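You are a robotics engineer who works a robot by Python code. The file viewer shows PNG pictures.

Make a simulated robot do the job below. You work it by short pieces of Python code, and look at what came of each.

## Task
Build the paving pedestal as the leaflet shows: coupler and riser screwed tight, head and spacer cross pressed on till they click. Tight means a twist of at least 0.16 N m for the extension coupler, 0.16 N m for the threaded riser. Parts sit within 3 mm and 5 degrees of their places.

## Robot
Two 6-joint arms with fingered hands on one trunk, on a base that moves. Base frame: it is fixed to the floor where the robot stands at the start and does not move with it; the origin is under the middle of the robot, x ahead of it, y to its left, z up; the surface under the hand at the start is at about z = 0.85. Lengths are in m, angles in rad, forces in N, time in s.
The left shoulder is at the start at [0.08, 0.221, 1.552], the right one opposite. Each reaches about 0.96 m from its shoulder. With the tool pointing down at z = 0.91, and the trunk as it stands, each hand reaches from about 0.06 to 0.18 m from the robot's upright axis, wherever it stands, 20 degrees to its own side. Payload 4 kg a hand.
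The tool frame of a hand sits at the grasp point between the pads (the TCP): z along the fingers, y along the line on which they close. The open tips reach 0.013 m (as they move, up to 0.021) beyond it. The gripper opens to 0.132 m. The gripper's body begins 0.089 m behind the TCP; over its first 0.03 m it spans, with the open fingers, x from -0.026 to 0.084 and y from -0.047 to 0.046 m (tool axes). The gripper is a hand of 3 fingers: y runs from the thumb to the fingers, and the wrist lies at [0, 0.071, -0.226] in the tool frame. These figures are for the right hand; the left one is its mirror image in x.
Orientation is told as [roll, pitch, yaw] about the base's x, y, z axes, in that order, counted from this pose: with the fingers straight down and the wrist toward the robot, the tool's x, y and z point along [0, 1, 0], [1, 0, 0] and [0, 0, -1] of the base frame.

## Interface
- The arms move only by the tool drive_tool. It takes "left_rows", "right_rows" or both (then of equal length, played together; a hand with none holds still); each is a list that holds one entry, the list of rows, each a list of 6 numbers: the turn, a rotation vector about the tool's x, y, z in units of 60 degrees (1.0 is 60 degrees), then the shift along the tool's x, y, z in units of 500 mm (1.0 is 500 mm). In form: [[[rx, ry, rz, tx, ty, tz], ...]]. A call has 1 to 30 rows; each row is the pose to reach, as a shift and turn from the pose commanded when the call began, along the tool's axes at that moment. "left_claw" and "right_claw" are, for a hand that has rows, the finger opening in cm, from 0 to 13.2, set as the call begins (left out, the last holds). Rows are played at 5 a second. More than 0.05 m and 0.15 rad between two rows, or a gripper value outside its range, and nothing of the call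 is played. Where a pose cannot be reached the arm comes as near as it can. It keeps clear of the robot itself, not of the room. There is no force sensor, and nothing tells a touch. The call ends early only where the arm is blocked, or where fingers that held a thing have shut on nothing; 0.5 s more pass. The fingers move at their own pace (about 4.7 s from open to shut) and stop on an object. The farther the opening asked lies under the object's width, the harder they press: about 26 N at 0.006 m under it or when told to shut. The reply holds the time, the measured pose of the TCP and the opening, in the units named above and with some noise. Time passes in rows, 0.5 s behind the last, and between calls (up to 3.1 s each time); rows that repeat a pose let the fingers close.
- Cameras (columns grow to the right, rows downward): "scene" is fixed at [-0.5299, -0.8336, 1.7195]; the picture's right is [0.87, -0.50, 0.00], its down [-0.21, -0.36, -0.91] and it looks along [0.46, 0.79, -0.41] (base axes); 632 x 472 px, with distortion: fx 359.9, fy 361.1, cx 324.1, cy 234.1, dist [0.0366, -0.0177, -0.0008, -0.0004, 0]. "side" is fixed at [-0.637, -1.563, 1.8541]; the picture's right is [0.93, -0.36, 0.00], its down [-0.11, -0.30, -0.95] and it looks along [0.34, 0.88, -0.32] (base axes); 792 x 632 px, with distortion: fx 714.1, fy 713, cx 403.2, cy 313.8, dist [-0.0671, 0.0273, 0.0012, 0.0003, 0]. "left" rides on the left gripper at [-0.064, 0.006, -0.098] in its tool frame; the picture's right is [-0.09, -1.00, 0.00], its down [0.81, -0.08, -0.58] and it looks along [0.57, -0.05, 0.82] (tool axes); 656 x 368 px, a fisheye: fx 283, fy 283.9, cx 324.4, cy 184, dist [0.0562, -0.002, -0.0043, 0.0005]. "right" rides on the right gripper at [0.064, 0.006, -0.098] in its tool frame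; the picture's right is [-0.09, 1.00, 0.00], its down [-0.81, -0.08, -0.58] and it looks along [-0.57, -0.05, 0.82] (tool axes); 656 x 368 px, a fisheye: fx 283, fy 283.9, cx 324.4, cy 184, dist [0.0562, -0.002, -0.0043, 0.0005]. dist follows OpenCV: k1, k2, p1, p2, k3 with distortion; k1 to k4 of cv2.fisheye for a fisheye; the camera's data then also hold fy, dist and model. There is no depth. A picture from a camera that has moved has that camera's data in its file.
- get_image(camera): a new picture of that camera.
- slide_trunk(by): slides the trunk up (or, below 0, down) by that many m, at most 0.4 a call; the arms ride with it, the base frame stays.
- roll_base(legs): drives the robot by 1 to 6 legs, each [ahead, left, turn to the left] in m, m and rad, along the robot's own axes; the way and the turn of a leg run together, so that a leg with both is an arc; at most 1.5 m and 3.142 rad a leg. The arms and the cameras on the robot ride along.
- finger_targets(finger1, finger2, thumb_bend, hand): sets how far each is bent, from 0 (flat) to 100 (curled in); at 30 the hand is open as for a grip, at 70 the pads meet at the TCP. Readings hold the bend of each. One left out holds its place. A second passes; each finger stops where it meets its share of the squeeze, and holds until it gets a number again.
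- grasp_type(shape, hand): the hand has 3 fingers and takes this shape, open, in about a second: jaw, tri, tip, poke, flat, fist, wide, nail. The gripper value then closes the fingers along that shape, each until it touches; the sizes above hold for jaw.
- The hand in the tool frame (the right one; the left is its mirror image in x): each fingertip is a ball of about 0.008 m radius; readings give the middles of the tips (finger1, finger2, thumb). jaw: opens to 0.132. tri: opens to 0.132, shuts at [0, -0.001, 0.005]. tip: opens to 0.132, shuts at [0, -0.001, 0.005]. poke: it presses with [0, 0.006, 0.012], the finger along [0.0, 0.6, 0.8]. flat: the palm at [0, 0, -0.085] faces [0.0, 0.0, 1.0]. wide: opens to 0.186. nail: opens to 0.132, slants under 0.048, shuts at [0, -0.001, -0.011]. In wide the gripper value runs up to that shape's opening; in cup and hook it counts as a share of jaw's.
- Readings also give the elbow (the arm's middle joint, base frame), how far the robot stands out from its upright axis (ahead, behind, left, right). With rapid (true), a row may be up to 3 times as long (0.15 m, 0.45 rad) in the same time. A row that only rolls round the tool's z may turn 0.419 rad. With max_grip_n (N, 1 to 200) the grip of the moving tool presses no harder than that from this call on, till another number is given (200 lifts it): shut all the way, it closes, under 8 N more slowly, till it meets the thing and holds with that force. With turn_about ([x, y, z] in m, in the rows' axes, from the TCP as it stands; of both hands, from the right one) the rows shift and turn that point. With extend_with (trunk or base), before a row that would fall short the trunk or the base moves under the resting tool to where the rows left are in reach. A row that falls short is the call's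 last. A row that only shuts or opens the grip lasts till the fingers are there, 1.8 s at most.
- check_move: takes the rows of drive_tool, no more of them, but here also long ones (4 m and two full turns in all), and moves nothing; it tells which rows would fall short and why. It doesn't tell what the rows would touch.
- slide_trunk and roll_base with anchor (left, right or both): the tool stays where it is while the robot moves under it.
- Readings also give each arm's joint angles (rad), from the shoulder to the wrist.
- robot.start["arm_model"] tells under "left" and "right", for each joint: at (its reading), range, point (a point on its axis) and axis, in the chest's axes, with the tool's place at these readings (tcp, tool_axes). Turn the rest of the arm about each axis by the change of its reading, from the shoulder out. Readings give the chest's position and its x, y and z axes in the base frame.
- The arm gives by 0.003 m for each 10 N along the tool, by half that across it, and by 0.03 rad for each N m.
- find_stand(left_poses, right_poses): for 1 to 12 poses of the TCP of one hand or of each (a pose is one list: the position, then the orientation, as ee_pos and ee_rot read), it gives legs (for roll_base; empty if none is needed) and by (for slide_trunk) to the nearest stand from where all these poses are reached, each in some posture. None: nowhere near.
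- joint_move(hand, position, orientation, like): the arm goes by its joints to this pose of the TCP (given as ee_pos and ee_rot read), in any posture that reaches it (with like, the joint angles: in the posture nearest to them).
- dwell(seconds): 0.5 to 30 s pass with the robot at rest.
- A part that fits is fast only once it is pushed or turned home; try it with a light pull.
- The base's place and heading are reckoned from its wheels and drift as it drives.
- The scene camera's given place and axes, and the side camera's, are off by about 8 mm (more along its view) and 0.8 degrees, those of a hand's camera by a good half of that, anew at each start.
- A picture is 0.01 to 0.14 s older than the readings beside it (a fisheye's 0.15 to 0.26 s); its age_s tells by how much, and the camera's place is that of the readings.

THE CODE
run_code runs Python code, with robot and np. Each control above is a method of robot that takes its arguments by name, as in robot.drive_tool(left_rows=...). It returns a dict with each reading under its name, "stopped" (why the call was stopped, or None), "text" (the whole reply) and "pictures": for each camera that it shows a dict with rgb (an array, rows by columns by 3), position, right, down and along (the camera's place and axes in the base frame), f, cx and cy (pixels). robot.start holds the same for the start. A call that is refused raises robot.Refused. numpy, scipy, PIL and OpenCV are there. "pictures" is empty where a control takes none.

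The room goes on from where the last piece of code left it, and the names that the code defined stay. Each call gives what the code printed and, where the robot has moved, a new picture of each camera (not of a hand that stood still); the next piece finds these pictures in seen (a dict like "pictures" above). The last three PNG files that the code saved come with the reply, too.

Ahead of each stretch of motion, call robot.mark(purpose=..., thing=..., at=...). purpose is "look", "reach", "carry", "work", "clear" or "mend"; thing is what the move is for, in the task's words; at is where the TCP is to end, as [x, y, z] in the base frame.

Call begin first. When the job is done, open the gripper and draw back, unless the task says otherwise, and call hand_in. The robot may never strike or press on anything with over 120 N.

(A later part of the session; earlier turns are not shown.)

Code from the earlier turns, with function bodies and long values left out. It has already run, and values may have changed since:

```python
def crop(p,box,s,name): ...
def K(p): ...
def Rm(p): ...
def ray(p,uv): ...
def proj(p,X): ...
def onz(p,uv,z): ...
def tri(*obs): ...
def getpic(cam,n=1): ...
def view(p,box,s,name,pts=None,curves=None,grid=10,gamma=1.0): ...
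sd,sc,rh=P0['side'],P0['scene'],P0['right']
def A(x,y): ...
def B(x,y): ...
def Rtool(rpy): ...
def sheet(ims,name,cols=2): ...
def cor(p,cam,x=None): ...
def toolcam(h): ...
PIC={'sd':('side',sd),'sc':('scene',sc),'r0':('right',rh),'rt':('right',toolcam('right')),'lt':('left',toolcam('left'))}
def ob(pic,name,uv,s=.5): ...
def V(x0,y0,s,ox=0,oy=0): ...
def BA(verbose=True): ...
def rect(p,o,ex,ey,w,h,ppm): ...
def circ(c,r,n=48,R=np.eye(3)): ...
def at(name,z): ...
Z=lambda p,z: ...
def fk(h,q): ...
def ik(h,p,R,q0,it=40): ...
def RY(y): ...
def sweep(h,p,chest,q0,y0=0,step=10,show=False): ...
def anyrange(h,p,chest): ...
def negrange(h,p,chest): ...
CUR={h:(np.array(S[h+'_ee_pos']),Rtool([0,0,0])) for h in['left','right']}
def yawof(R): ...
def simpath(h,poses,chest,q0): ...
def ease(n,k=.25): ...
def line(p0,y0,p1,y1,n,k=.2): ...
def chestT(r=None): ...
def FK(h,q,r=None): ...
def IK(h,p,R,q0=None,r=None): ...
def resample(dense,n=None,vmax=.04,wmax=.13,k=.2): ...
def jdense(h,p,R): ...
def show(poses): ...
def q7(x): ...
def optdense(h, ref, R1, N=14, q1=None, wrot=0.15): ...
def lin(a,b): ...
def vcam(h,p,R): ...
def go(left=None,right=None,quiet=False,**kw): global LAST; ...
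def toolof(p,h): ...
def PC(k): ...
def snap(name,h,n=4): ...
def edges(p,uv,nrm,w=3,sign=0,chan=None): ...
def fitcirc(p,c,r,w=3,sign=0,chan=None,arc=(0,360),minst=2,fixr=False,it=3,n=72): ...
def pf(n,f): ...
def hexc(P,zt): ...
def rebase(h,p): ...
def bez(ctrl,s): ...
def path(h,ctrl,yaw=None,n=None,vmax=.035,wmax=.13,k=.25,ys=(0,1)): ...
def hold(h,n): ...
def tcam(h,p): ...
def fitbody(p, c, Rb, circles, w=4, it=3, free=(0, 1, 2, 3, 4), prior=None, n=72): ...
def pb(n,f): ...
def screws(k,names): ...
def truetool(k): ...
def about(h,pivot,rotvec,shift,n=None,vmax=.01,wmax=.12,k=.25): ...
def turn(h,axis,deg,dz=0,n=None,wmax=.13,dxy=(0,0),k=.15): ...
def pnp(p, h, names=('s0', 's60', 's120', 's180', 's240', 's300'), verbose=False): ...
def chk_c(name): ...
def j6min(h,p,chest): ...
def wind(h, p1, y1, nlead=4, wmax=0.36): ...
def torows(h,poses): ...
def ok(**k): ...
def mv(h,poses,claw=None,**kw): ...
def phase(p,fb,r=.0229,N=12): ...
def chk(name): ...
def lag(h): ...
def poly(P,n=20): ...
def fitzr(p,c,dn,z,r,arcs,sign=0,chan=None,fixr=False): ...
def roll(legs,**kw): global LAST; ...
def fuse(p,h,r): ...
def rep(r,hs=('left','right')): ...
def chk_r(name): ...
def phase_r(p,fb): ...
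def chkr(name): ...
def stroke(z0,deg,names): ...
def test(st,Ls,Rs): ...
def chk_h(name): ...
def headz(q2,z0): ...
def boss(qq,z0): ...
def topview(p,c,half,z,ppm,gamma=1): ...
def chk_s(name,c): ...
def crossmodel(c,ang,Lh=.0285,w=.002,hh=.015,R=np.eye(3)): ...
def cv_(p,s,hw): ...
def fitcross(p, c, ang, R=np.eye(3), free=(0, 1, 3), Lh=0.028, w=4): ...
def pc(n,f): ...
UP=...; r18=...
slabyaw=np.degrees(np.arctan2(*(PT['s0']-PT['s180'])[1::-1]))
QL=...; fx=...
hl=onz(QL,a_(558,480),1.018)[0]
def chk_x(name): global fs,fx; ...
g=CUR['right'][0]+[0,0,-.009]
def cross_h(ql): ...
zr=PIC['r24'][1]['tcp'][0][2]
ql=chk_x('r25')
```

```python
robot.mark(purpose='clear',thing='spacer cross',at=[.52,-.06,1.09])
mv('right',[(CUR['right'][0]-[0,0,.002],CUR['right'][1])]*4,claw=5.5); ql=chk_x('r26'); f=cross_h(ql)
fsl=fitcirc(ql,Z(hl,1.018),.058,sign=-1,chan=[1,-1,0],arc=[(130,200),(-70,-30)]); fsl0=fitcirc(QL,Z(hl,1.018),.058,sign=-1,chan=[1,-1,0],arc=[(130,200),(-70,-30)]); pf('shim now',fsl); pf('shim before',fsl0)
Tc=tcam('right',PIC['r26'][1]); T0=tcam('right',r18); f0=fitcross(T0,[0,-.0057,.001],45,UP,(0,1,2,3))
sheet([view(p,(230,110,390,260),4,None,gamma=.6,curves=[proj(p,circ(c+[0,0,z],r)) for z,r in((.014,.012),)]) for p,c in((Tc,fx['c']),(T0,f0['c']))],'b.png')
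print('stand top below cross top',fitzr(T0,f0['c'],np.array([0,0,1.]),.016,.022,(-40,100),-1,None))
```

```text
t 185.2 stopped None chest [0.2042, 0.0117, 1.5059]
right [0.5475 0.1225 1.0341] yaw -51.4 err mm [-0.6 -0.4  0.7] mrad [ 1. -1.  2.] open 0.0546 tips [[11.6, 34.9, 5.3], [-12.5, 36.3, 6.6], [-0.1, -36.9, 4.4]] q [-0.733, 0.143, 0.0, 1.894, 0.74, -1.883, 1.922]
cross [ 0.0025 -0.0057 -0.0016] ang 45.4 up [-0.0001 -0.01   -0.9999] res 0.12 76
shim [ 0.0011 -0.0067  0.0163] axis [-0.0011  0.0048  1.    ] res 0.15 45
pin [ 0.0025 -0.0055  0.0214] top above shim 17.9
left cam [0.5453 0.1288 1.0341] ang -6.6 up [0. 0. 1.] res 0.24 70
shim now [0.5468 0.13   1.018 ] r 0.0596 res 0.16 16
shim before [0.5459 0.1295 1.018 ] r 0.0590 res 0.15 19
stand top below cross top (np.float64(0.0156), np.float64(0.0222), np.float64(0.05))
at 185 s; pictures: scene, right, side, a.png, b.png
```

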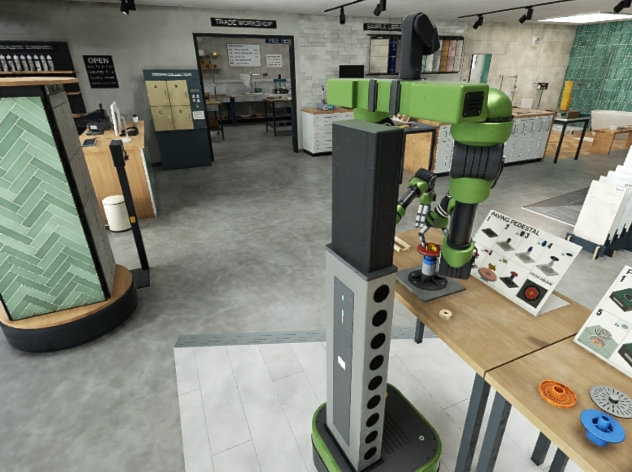

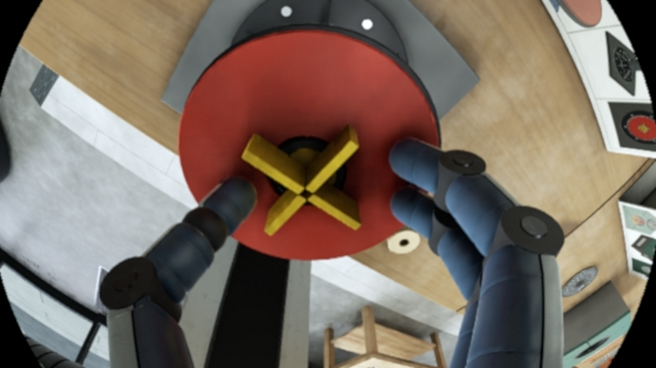

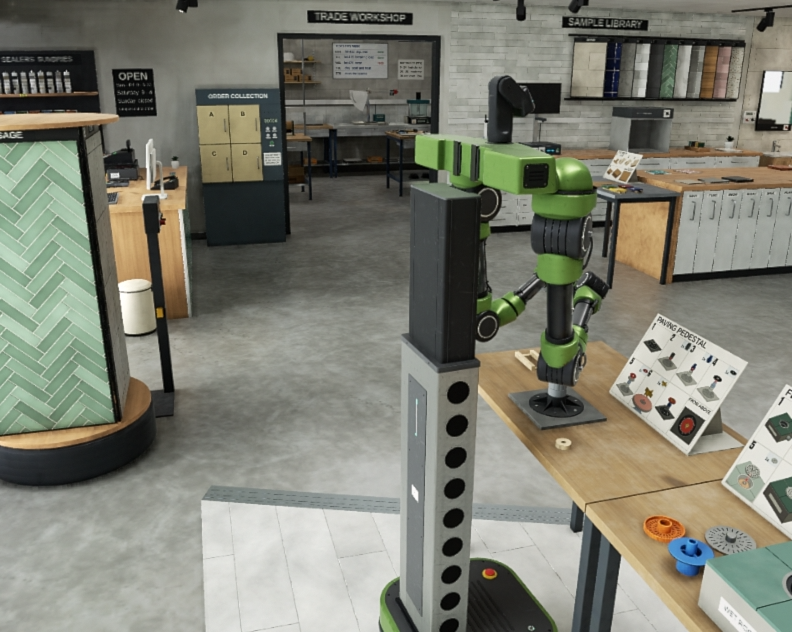

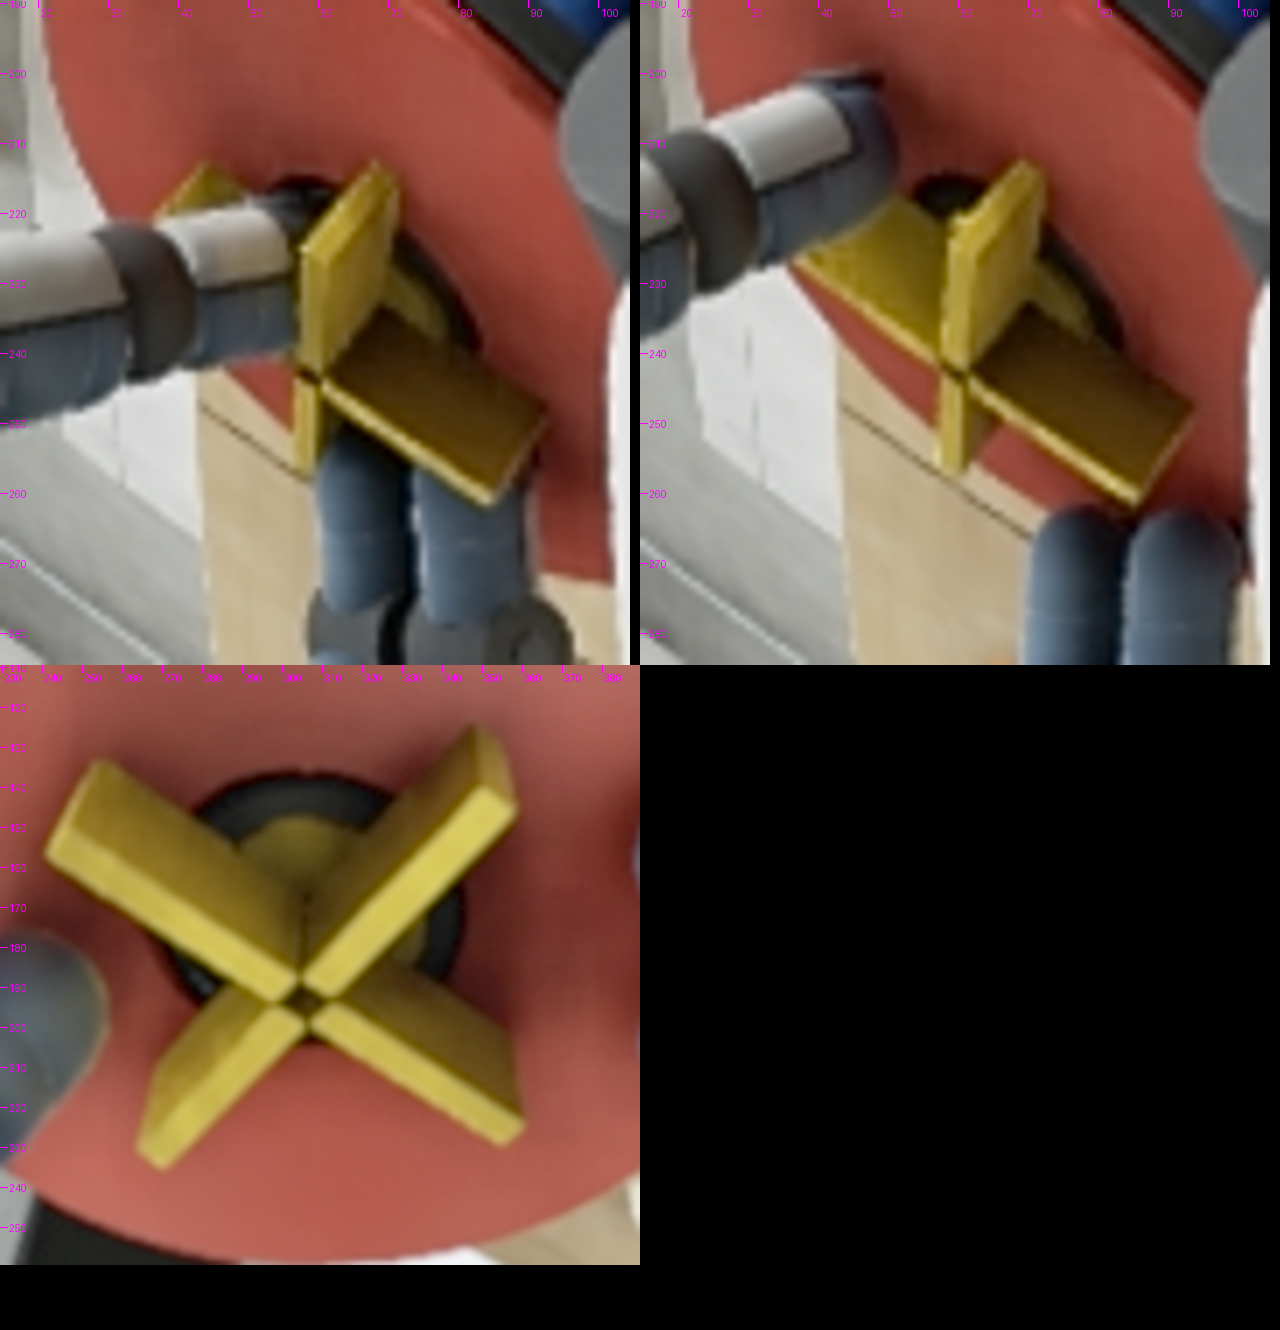

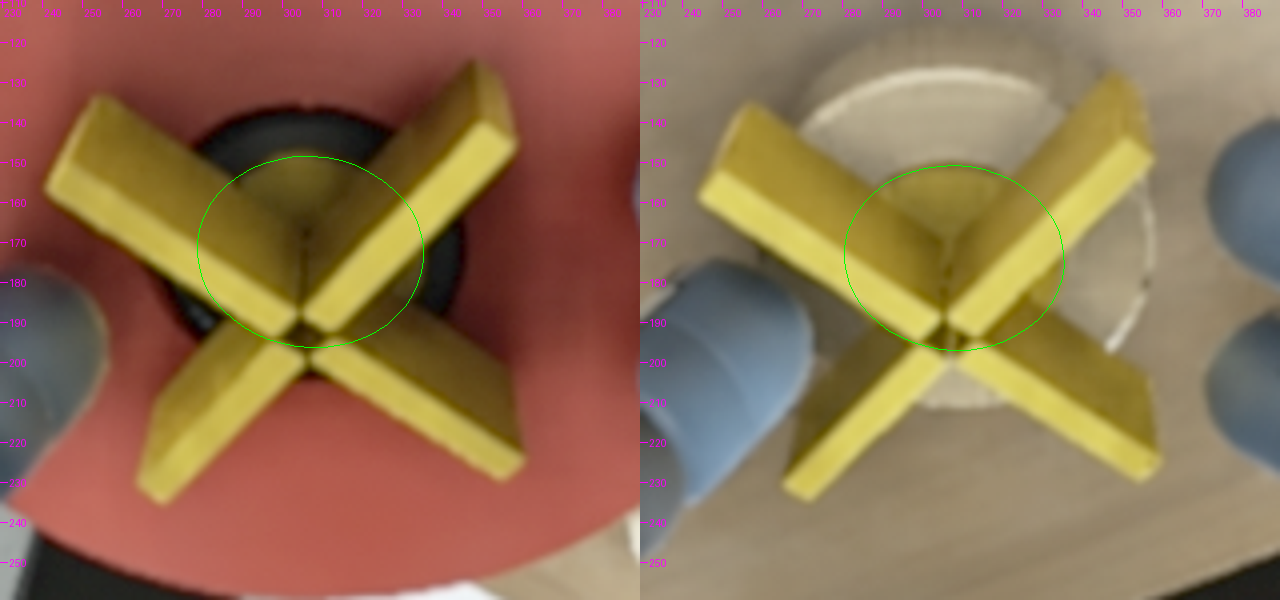

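```python
p0=CUR['right'][0]; g=np.array([.50,-.10,1.08])
pp=path('right',[Z(p0,1.075),Z(p0,1.09),(.53,.04,1.085),g],-112,vmax=.032,ys=(.05,1))
if ok(right=pp):
    robot.mark(purpose='clear',thing='paving pedestal',at=g.tolist()); mv('right',pp,claw=13.2)
    lf=snap('lf','left'); rf=snap('rf','right')
    sheet([view(lf,(0,60,220,300),3,None,gamma=.7,grid=0),view(rf,(0,60,220,300),3,None,gamma=.7,grid=0),view(getpic('side',4),(490,330,650,460),4,None,grid=0),view(sd,(490,330,650,460),4,None,grid=0)],'a.png')
```

```text
t 188.6 stopped None chest [0.2025, 0.0113, 1.5052]
right [ 0.5014 -0.0984  1.0799] yaw -111.7 err mm [ 1.4  1.6 -0.1] mrad [8. 6. 5.] open 0.1312 tips [[11.6, 73.8, 5.0], [-12.3, 72.8, 5.0], [-0.7, -74.9, 3.7]] q [-0.218, -0.387, 0.0, 2.555, 0.572, -1.7, 2.384]
at 189 s; pictures: scene, right, side, a.png
```

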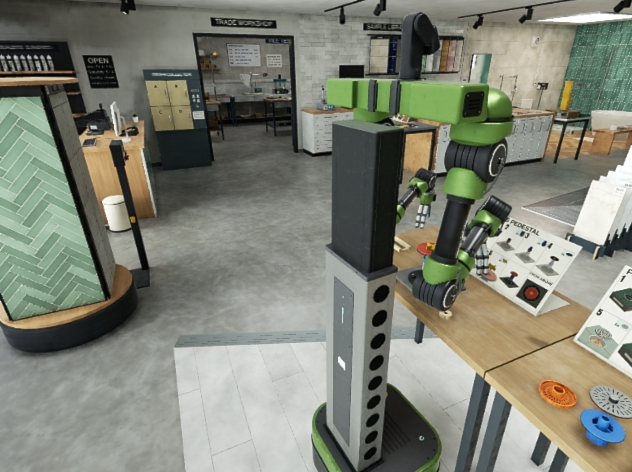

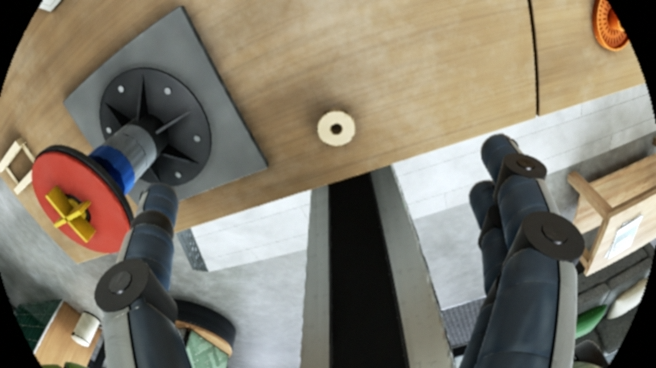

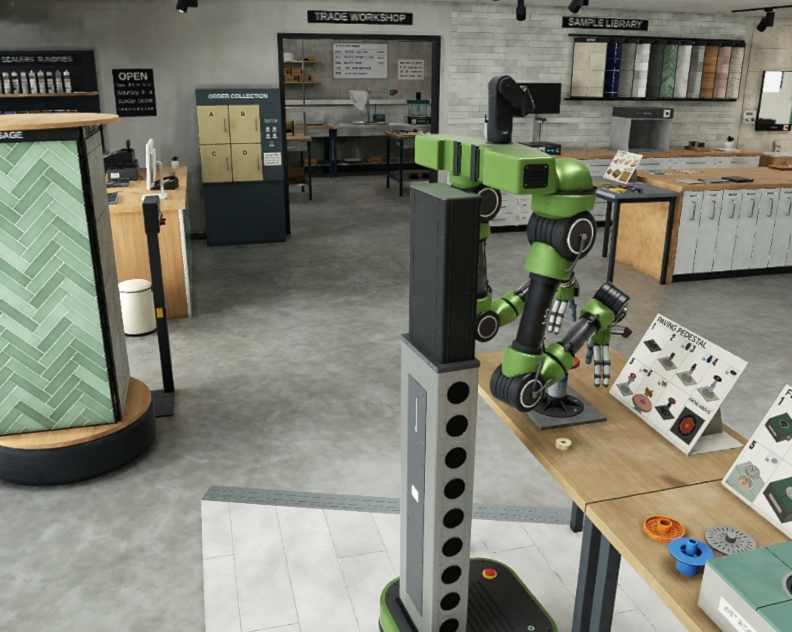

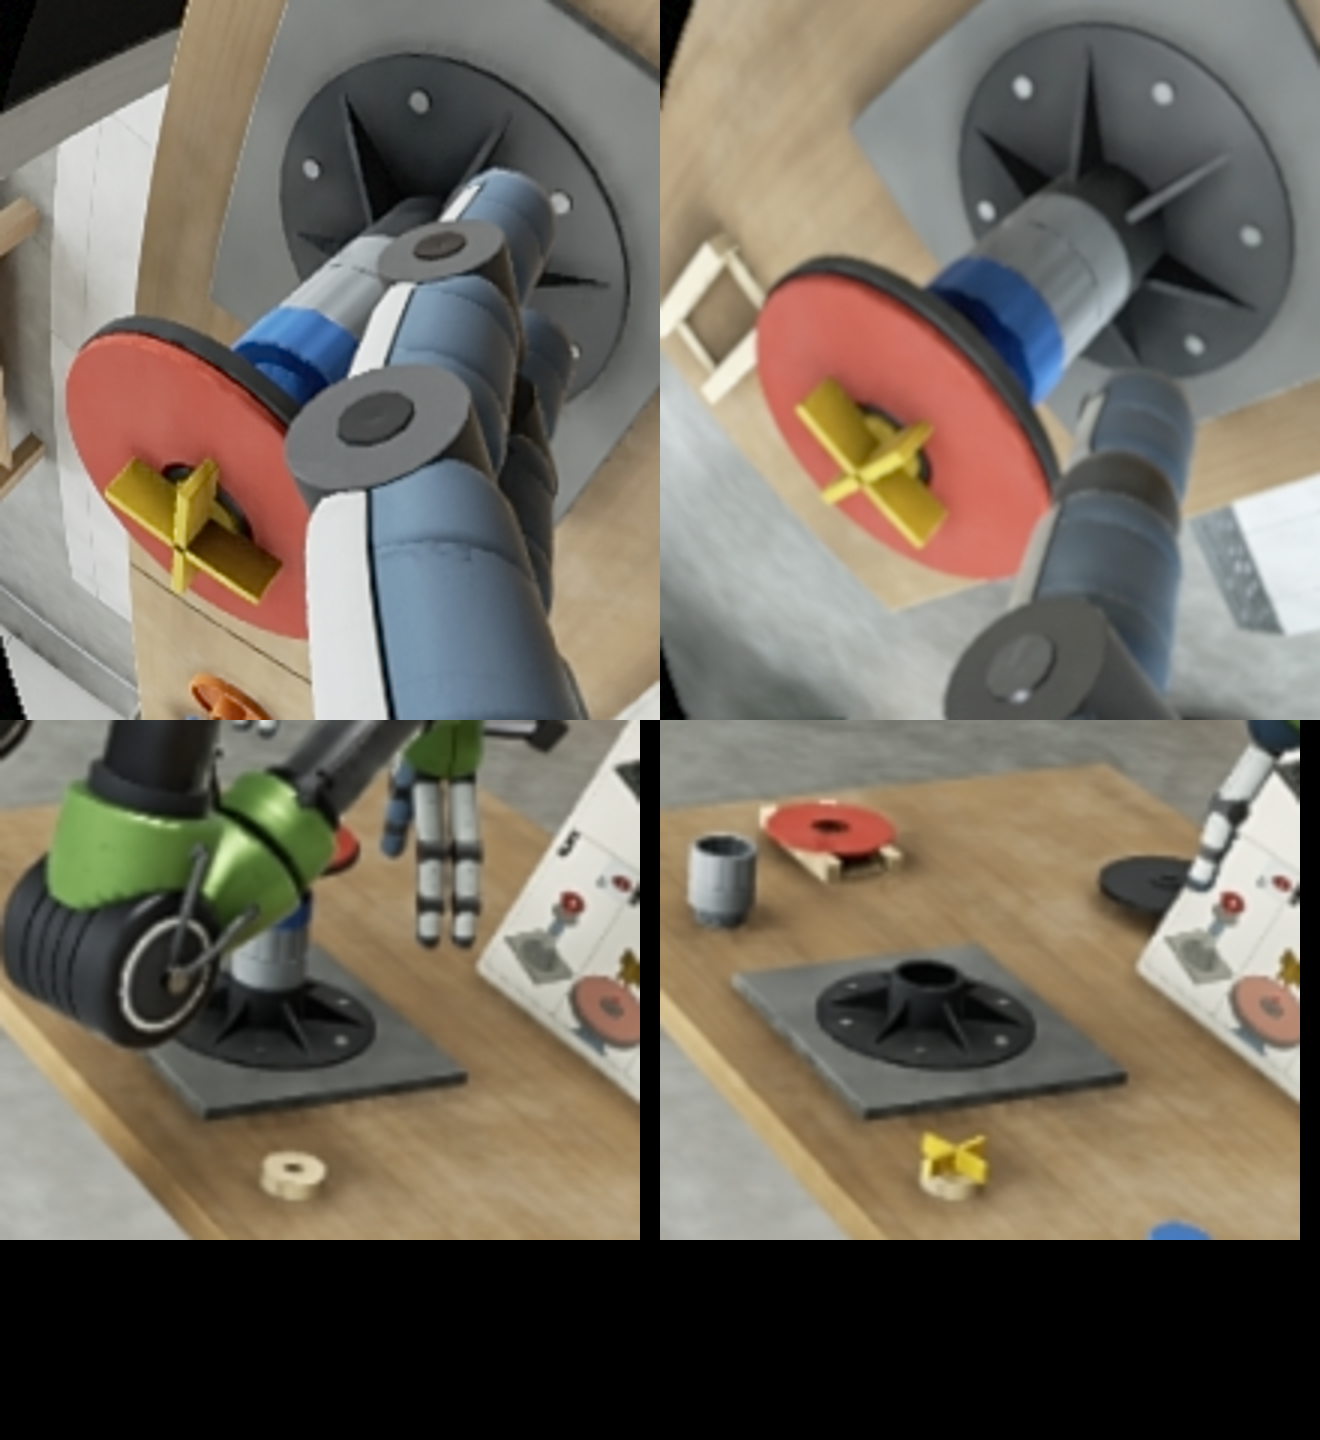

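Request:
hand_in()

```text
Handed in.
```

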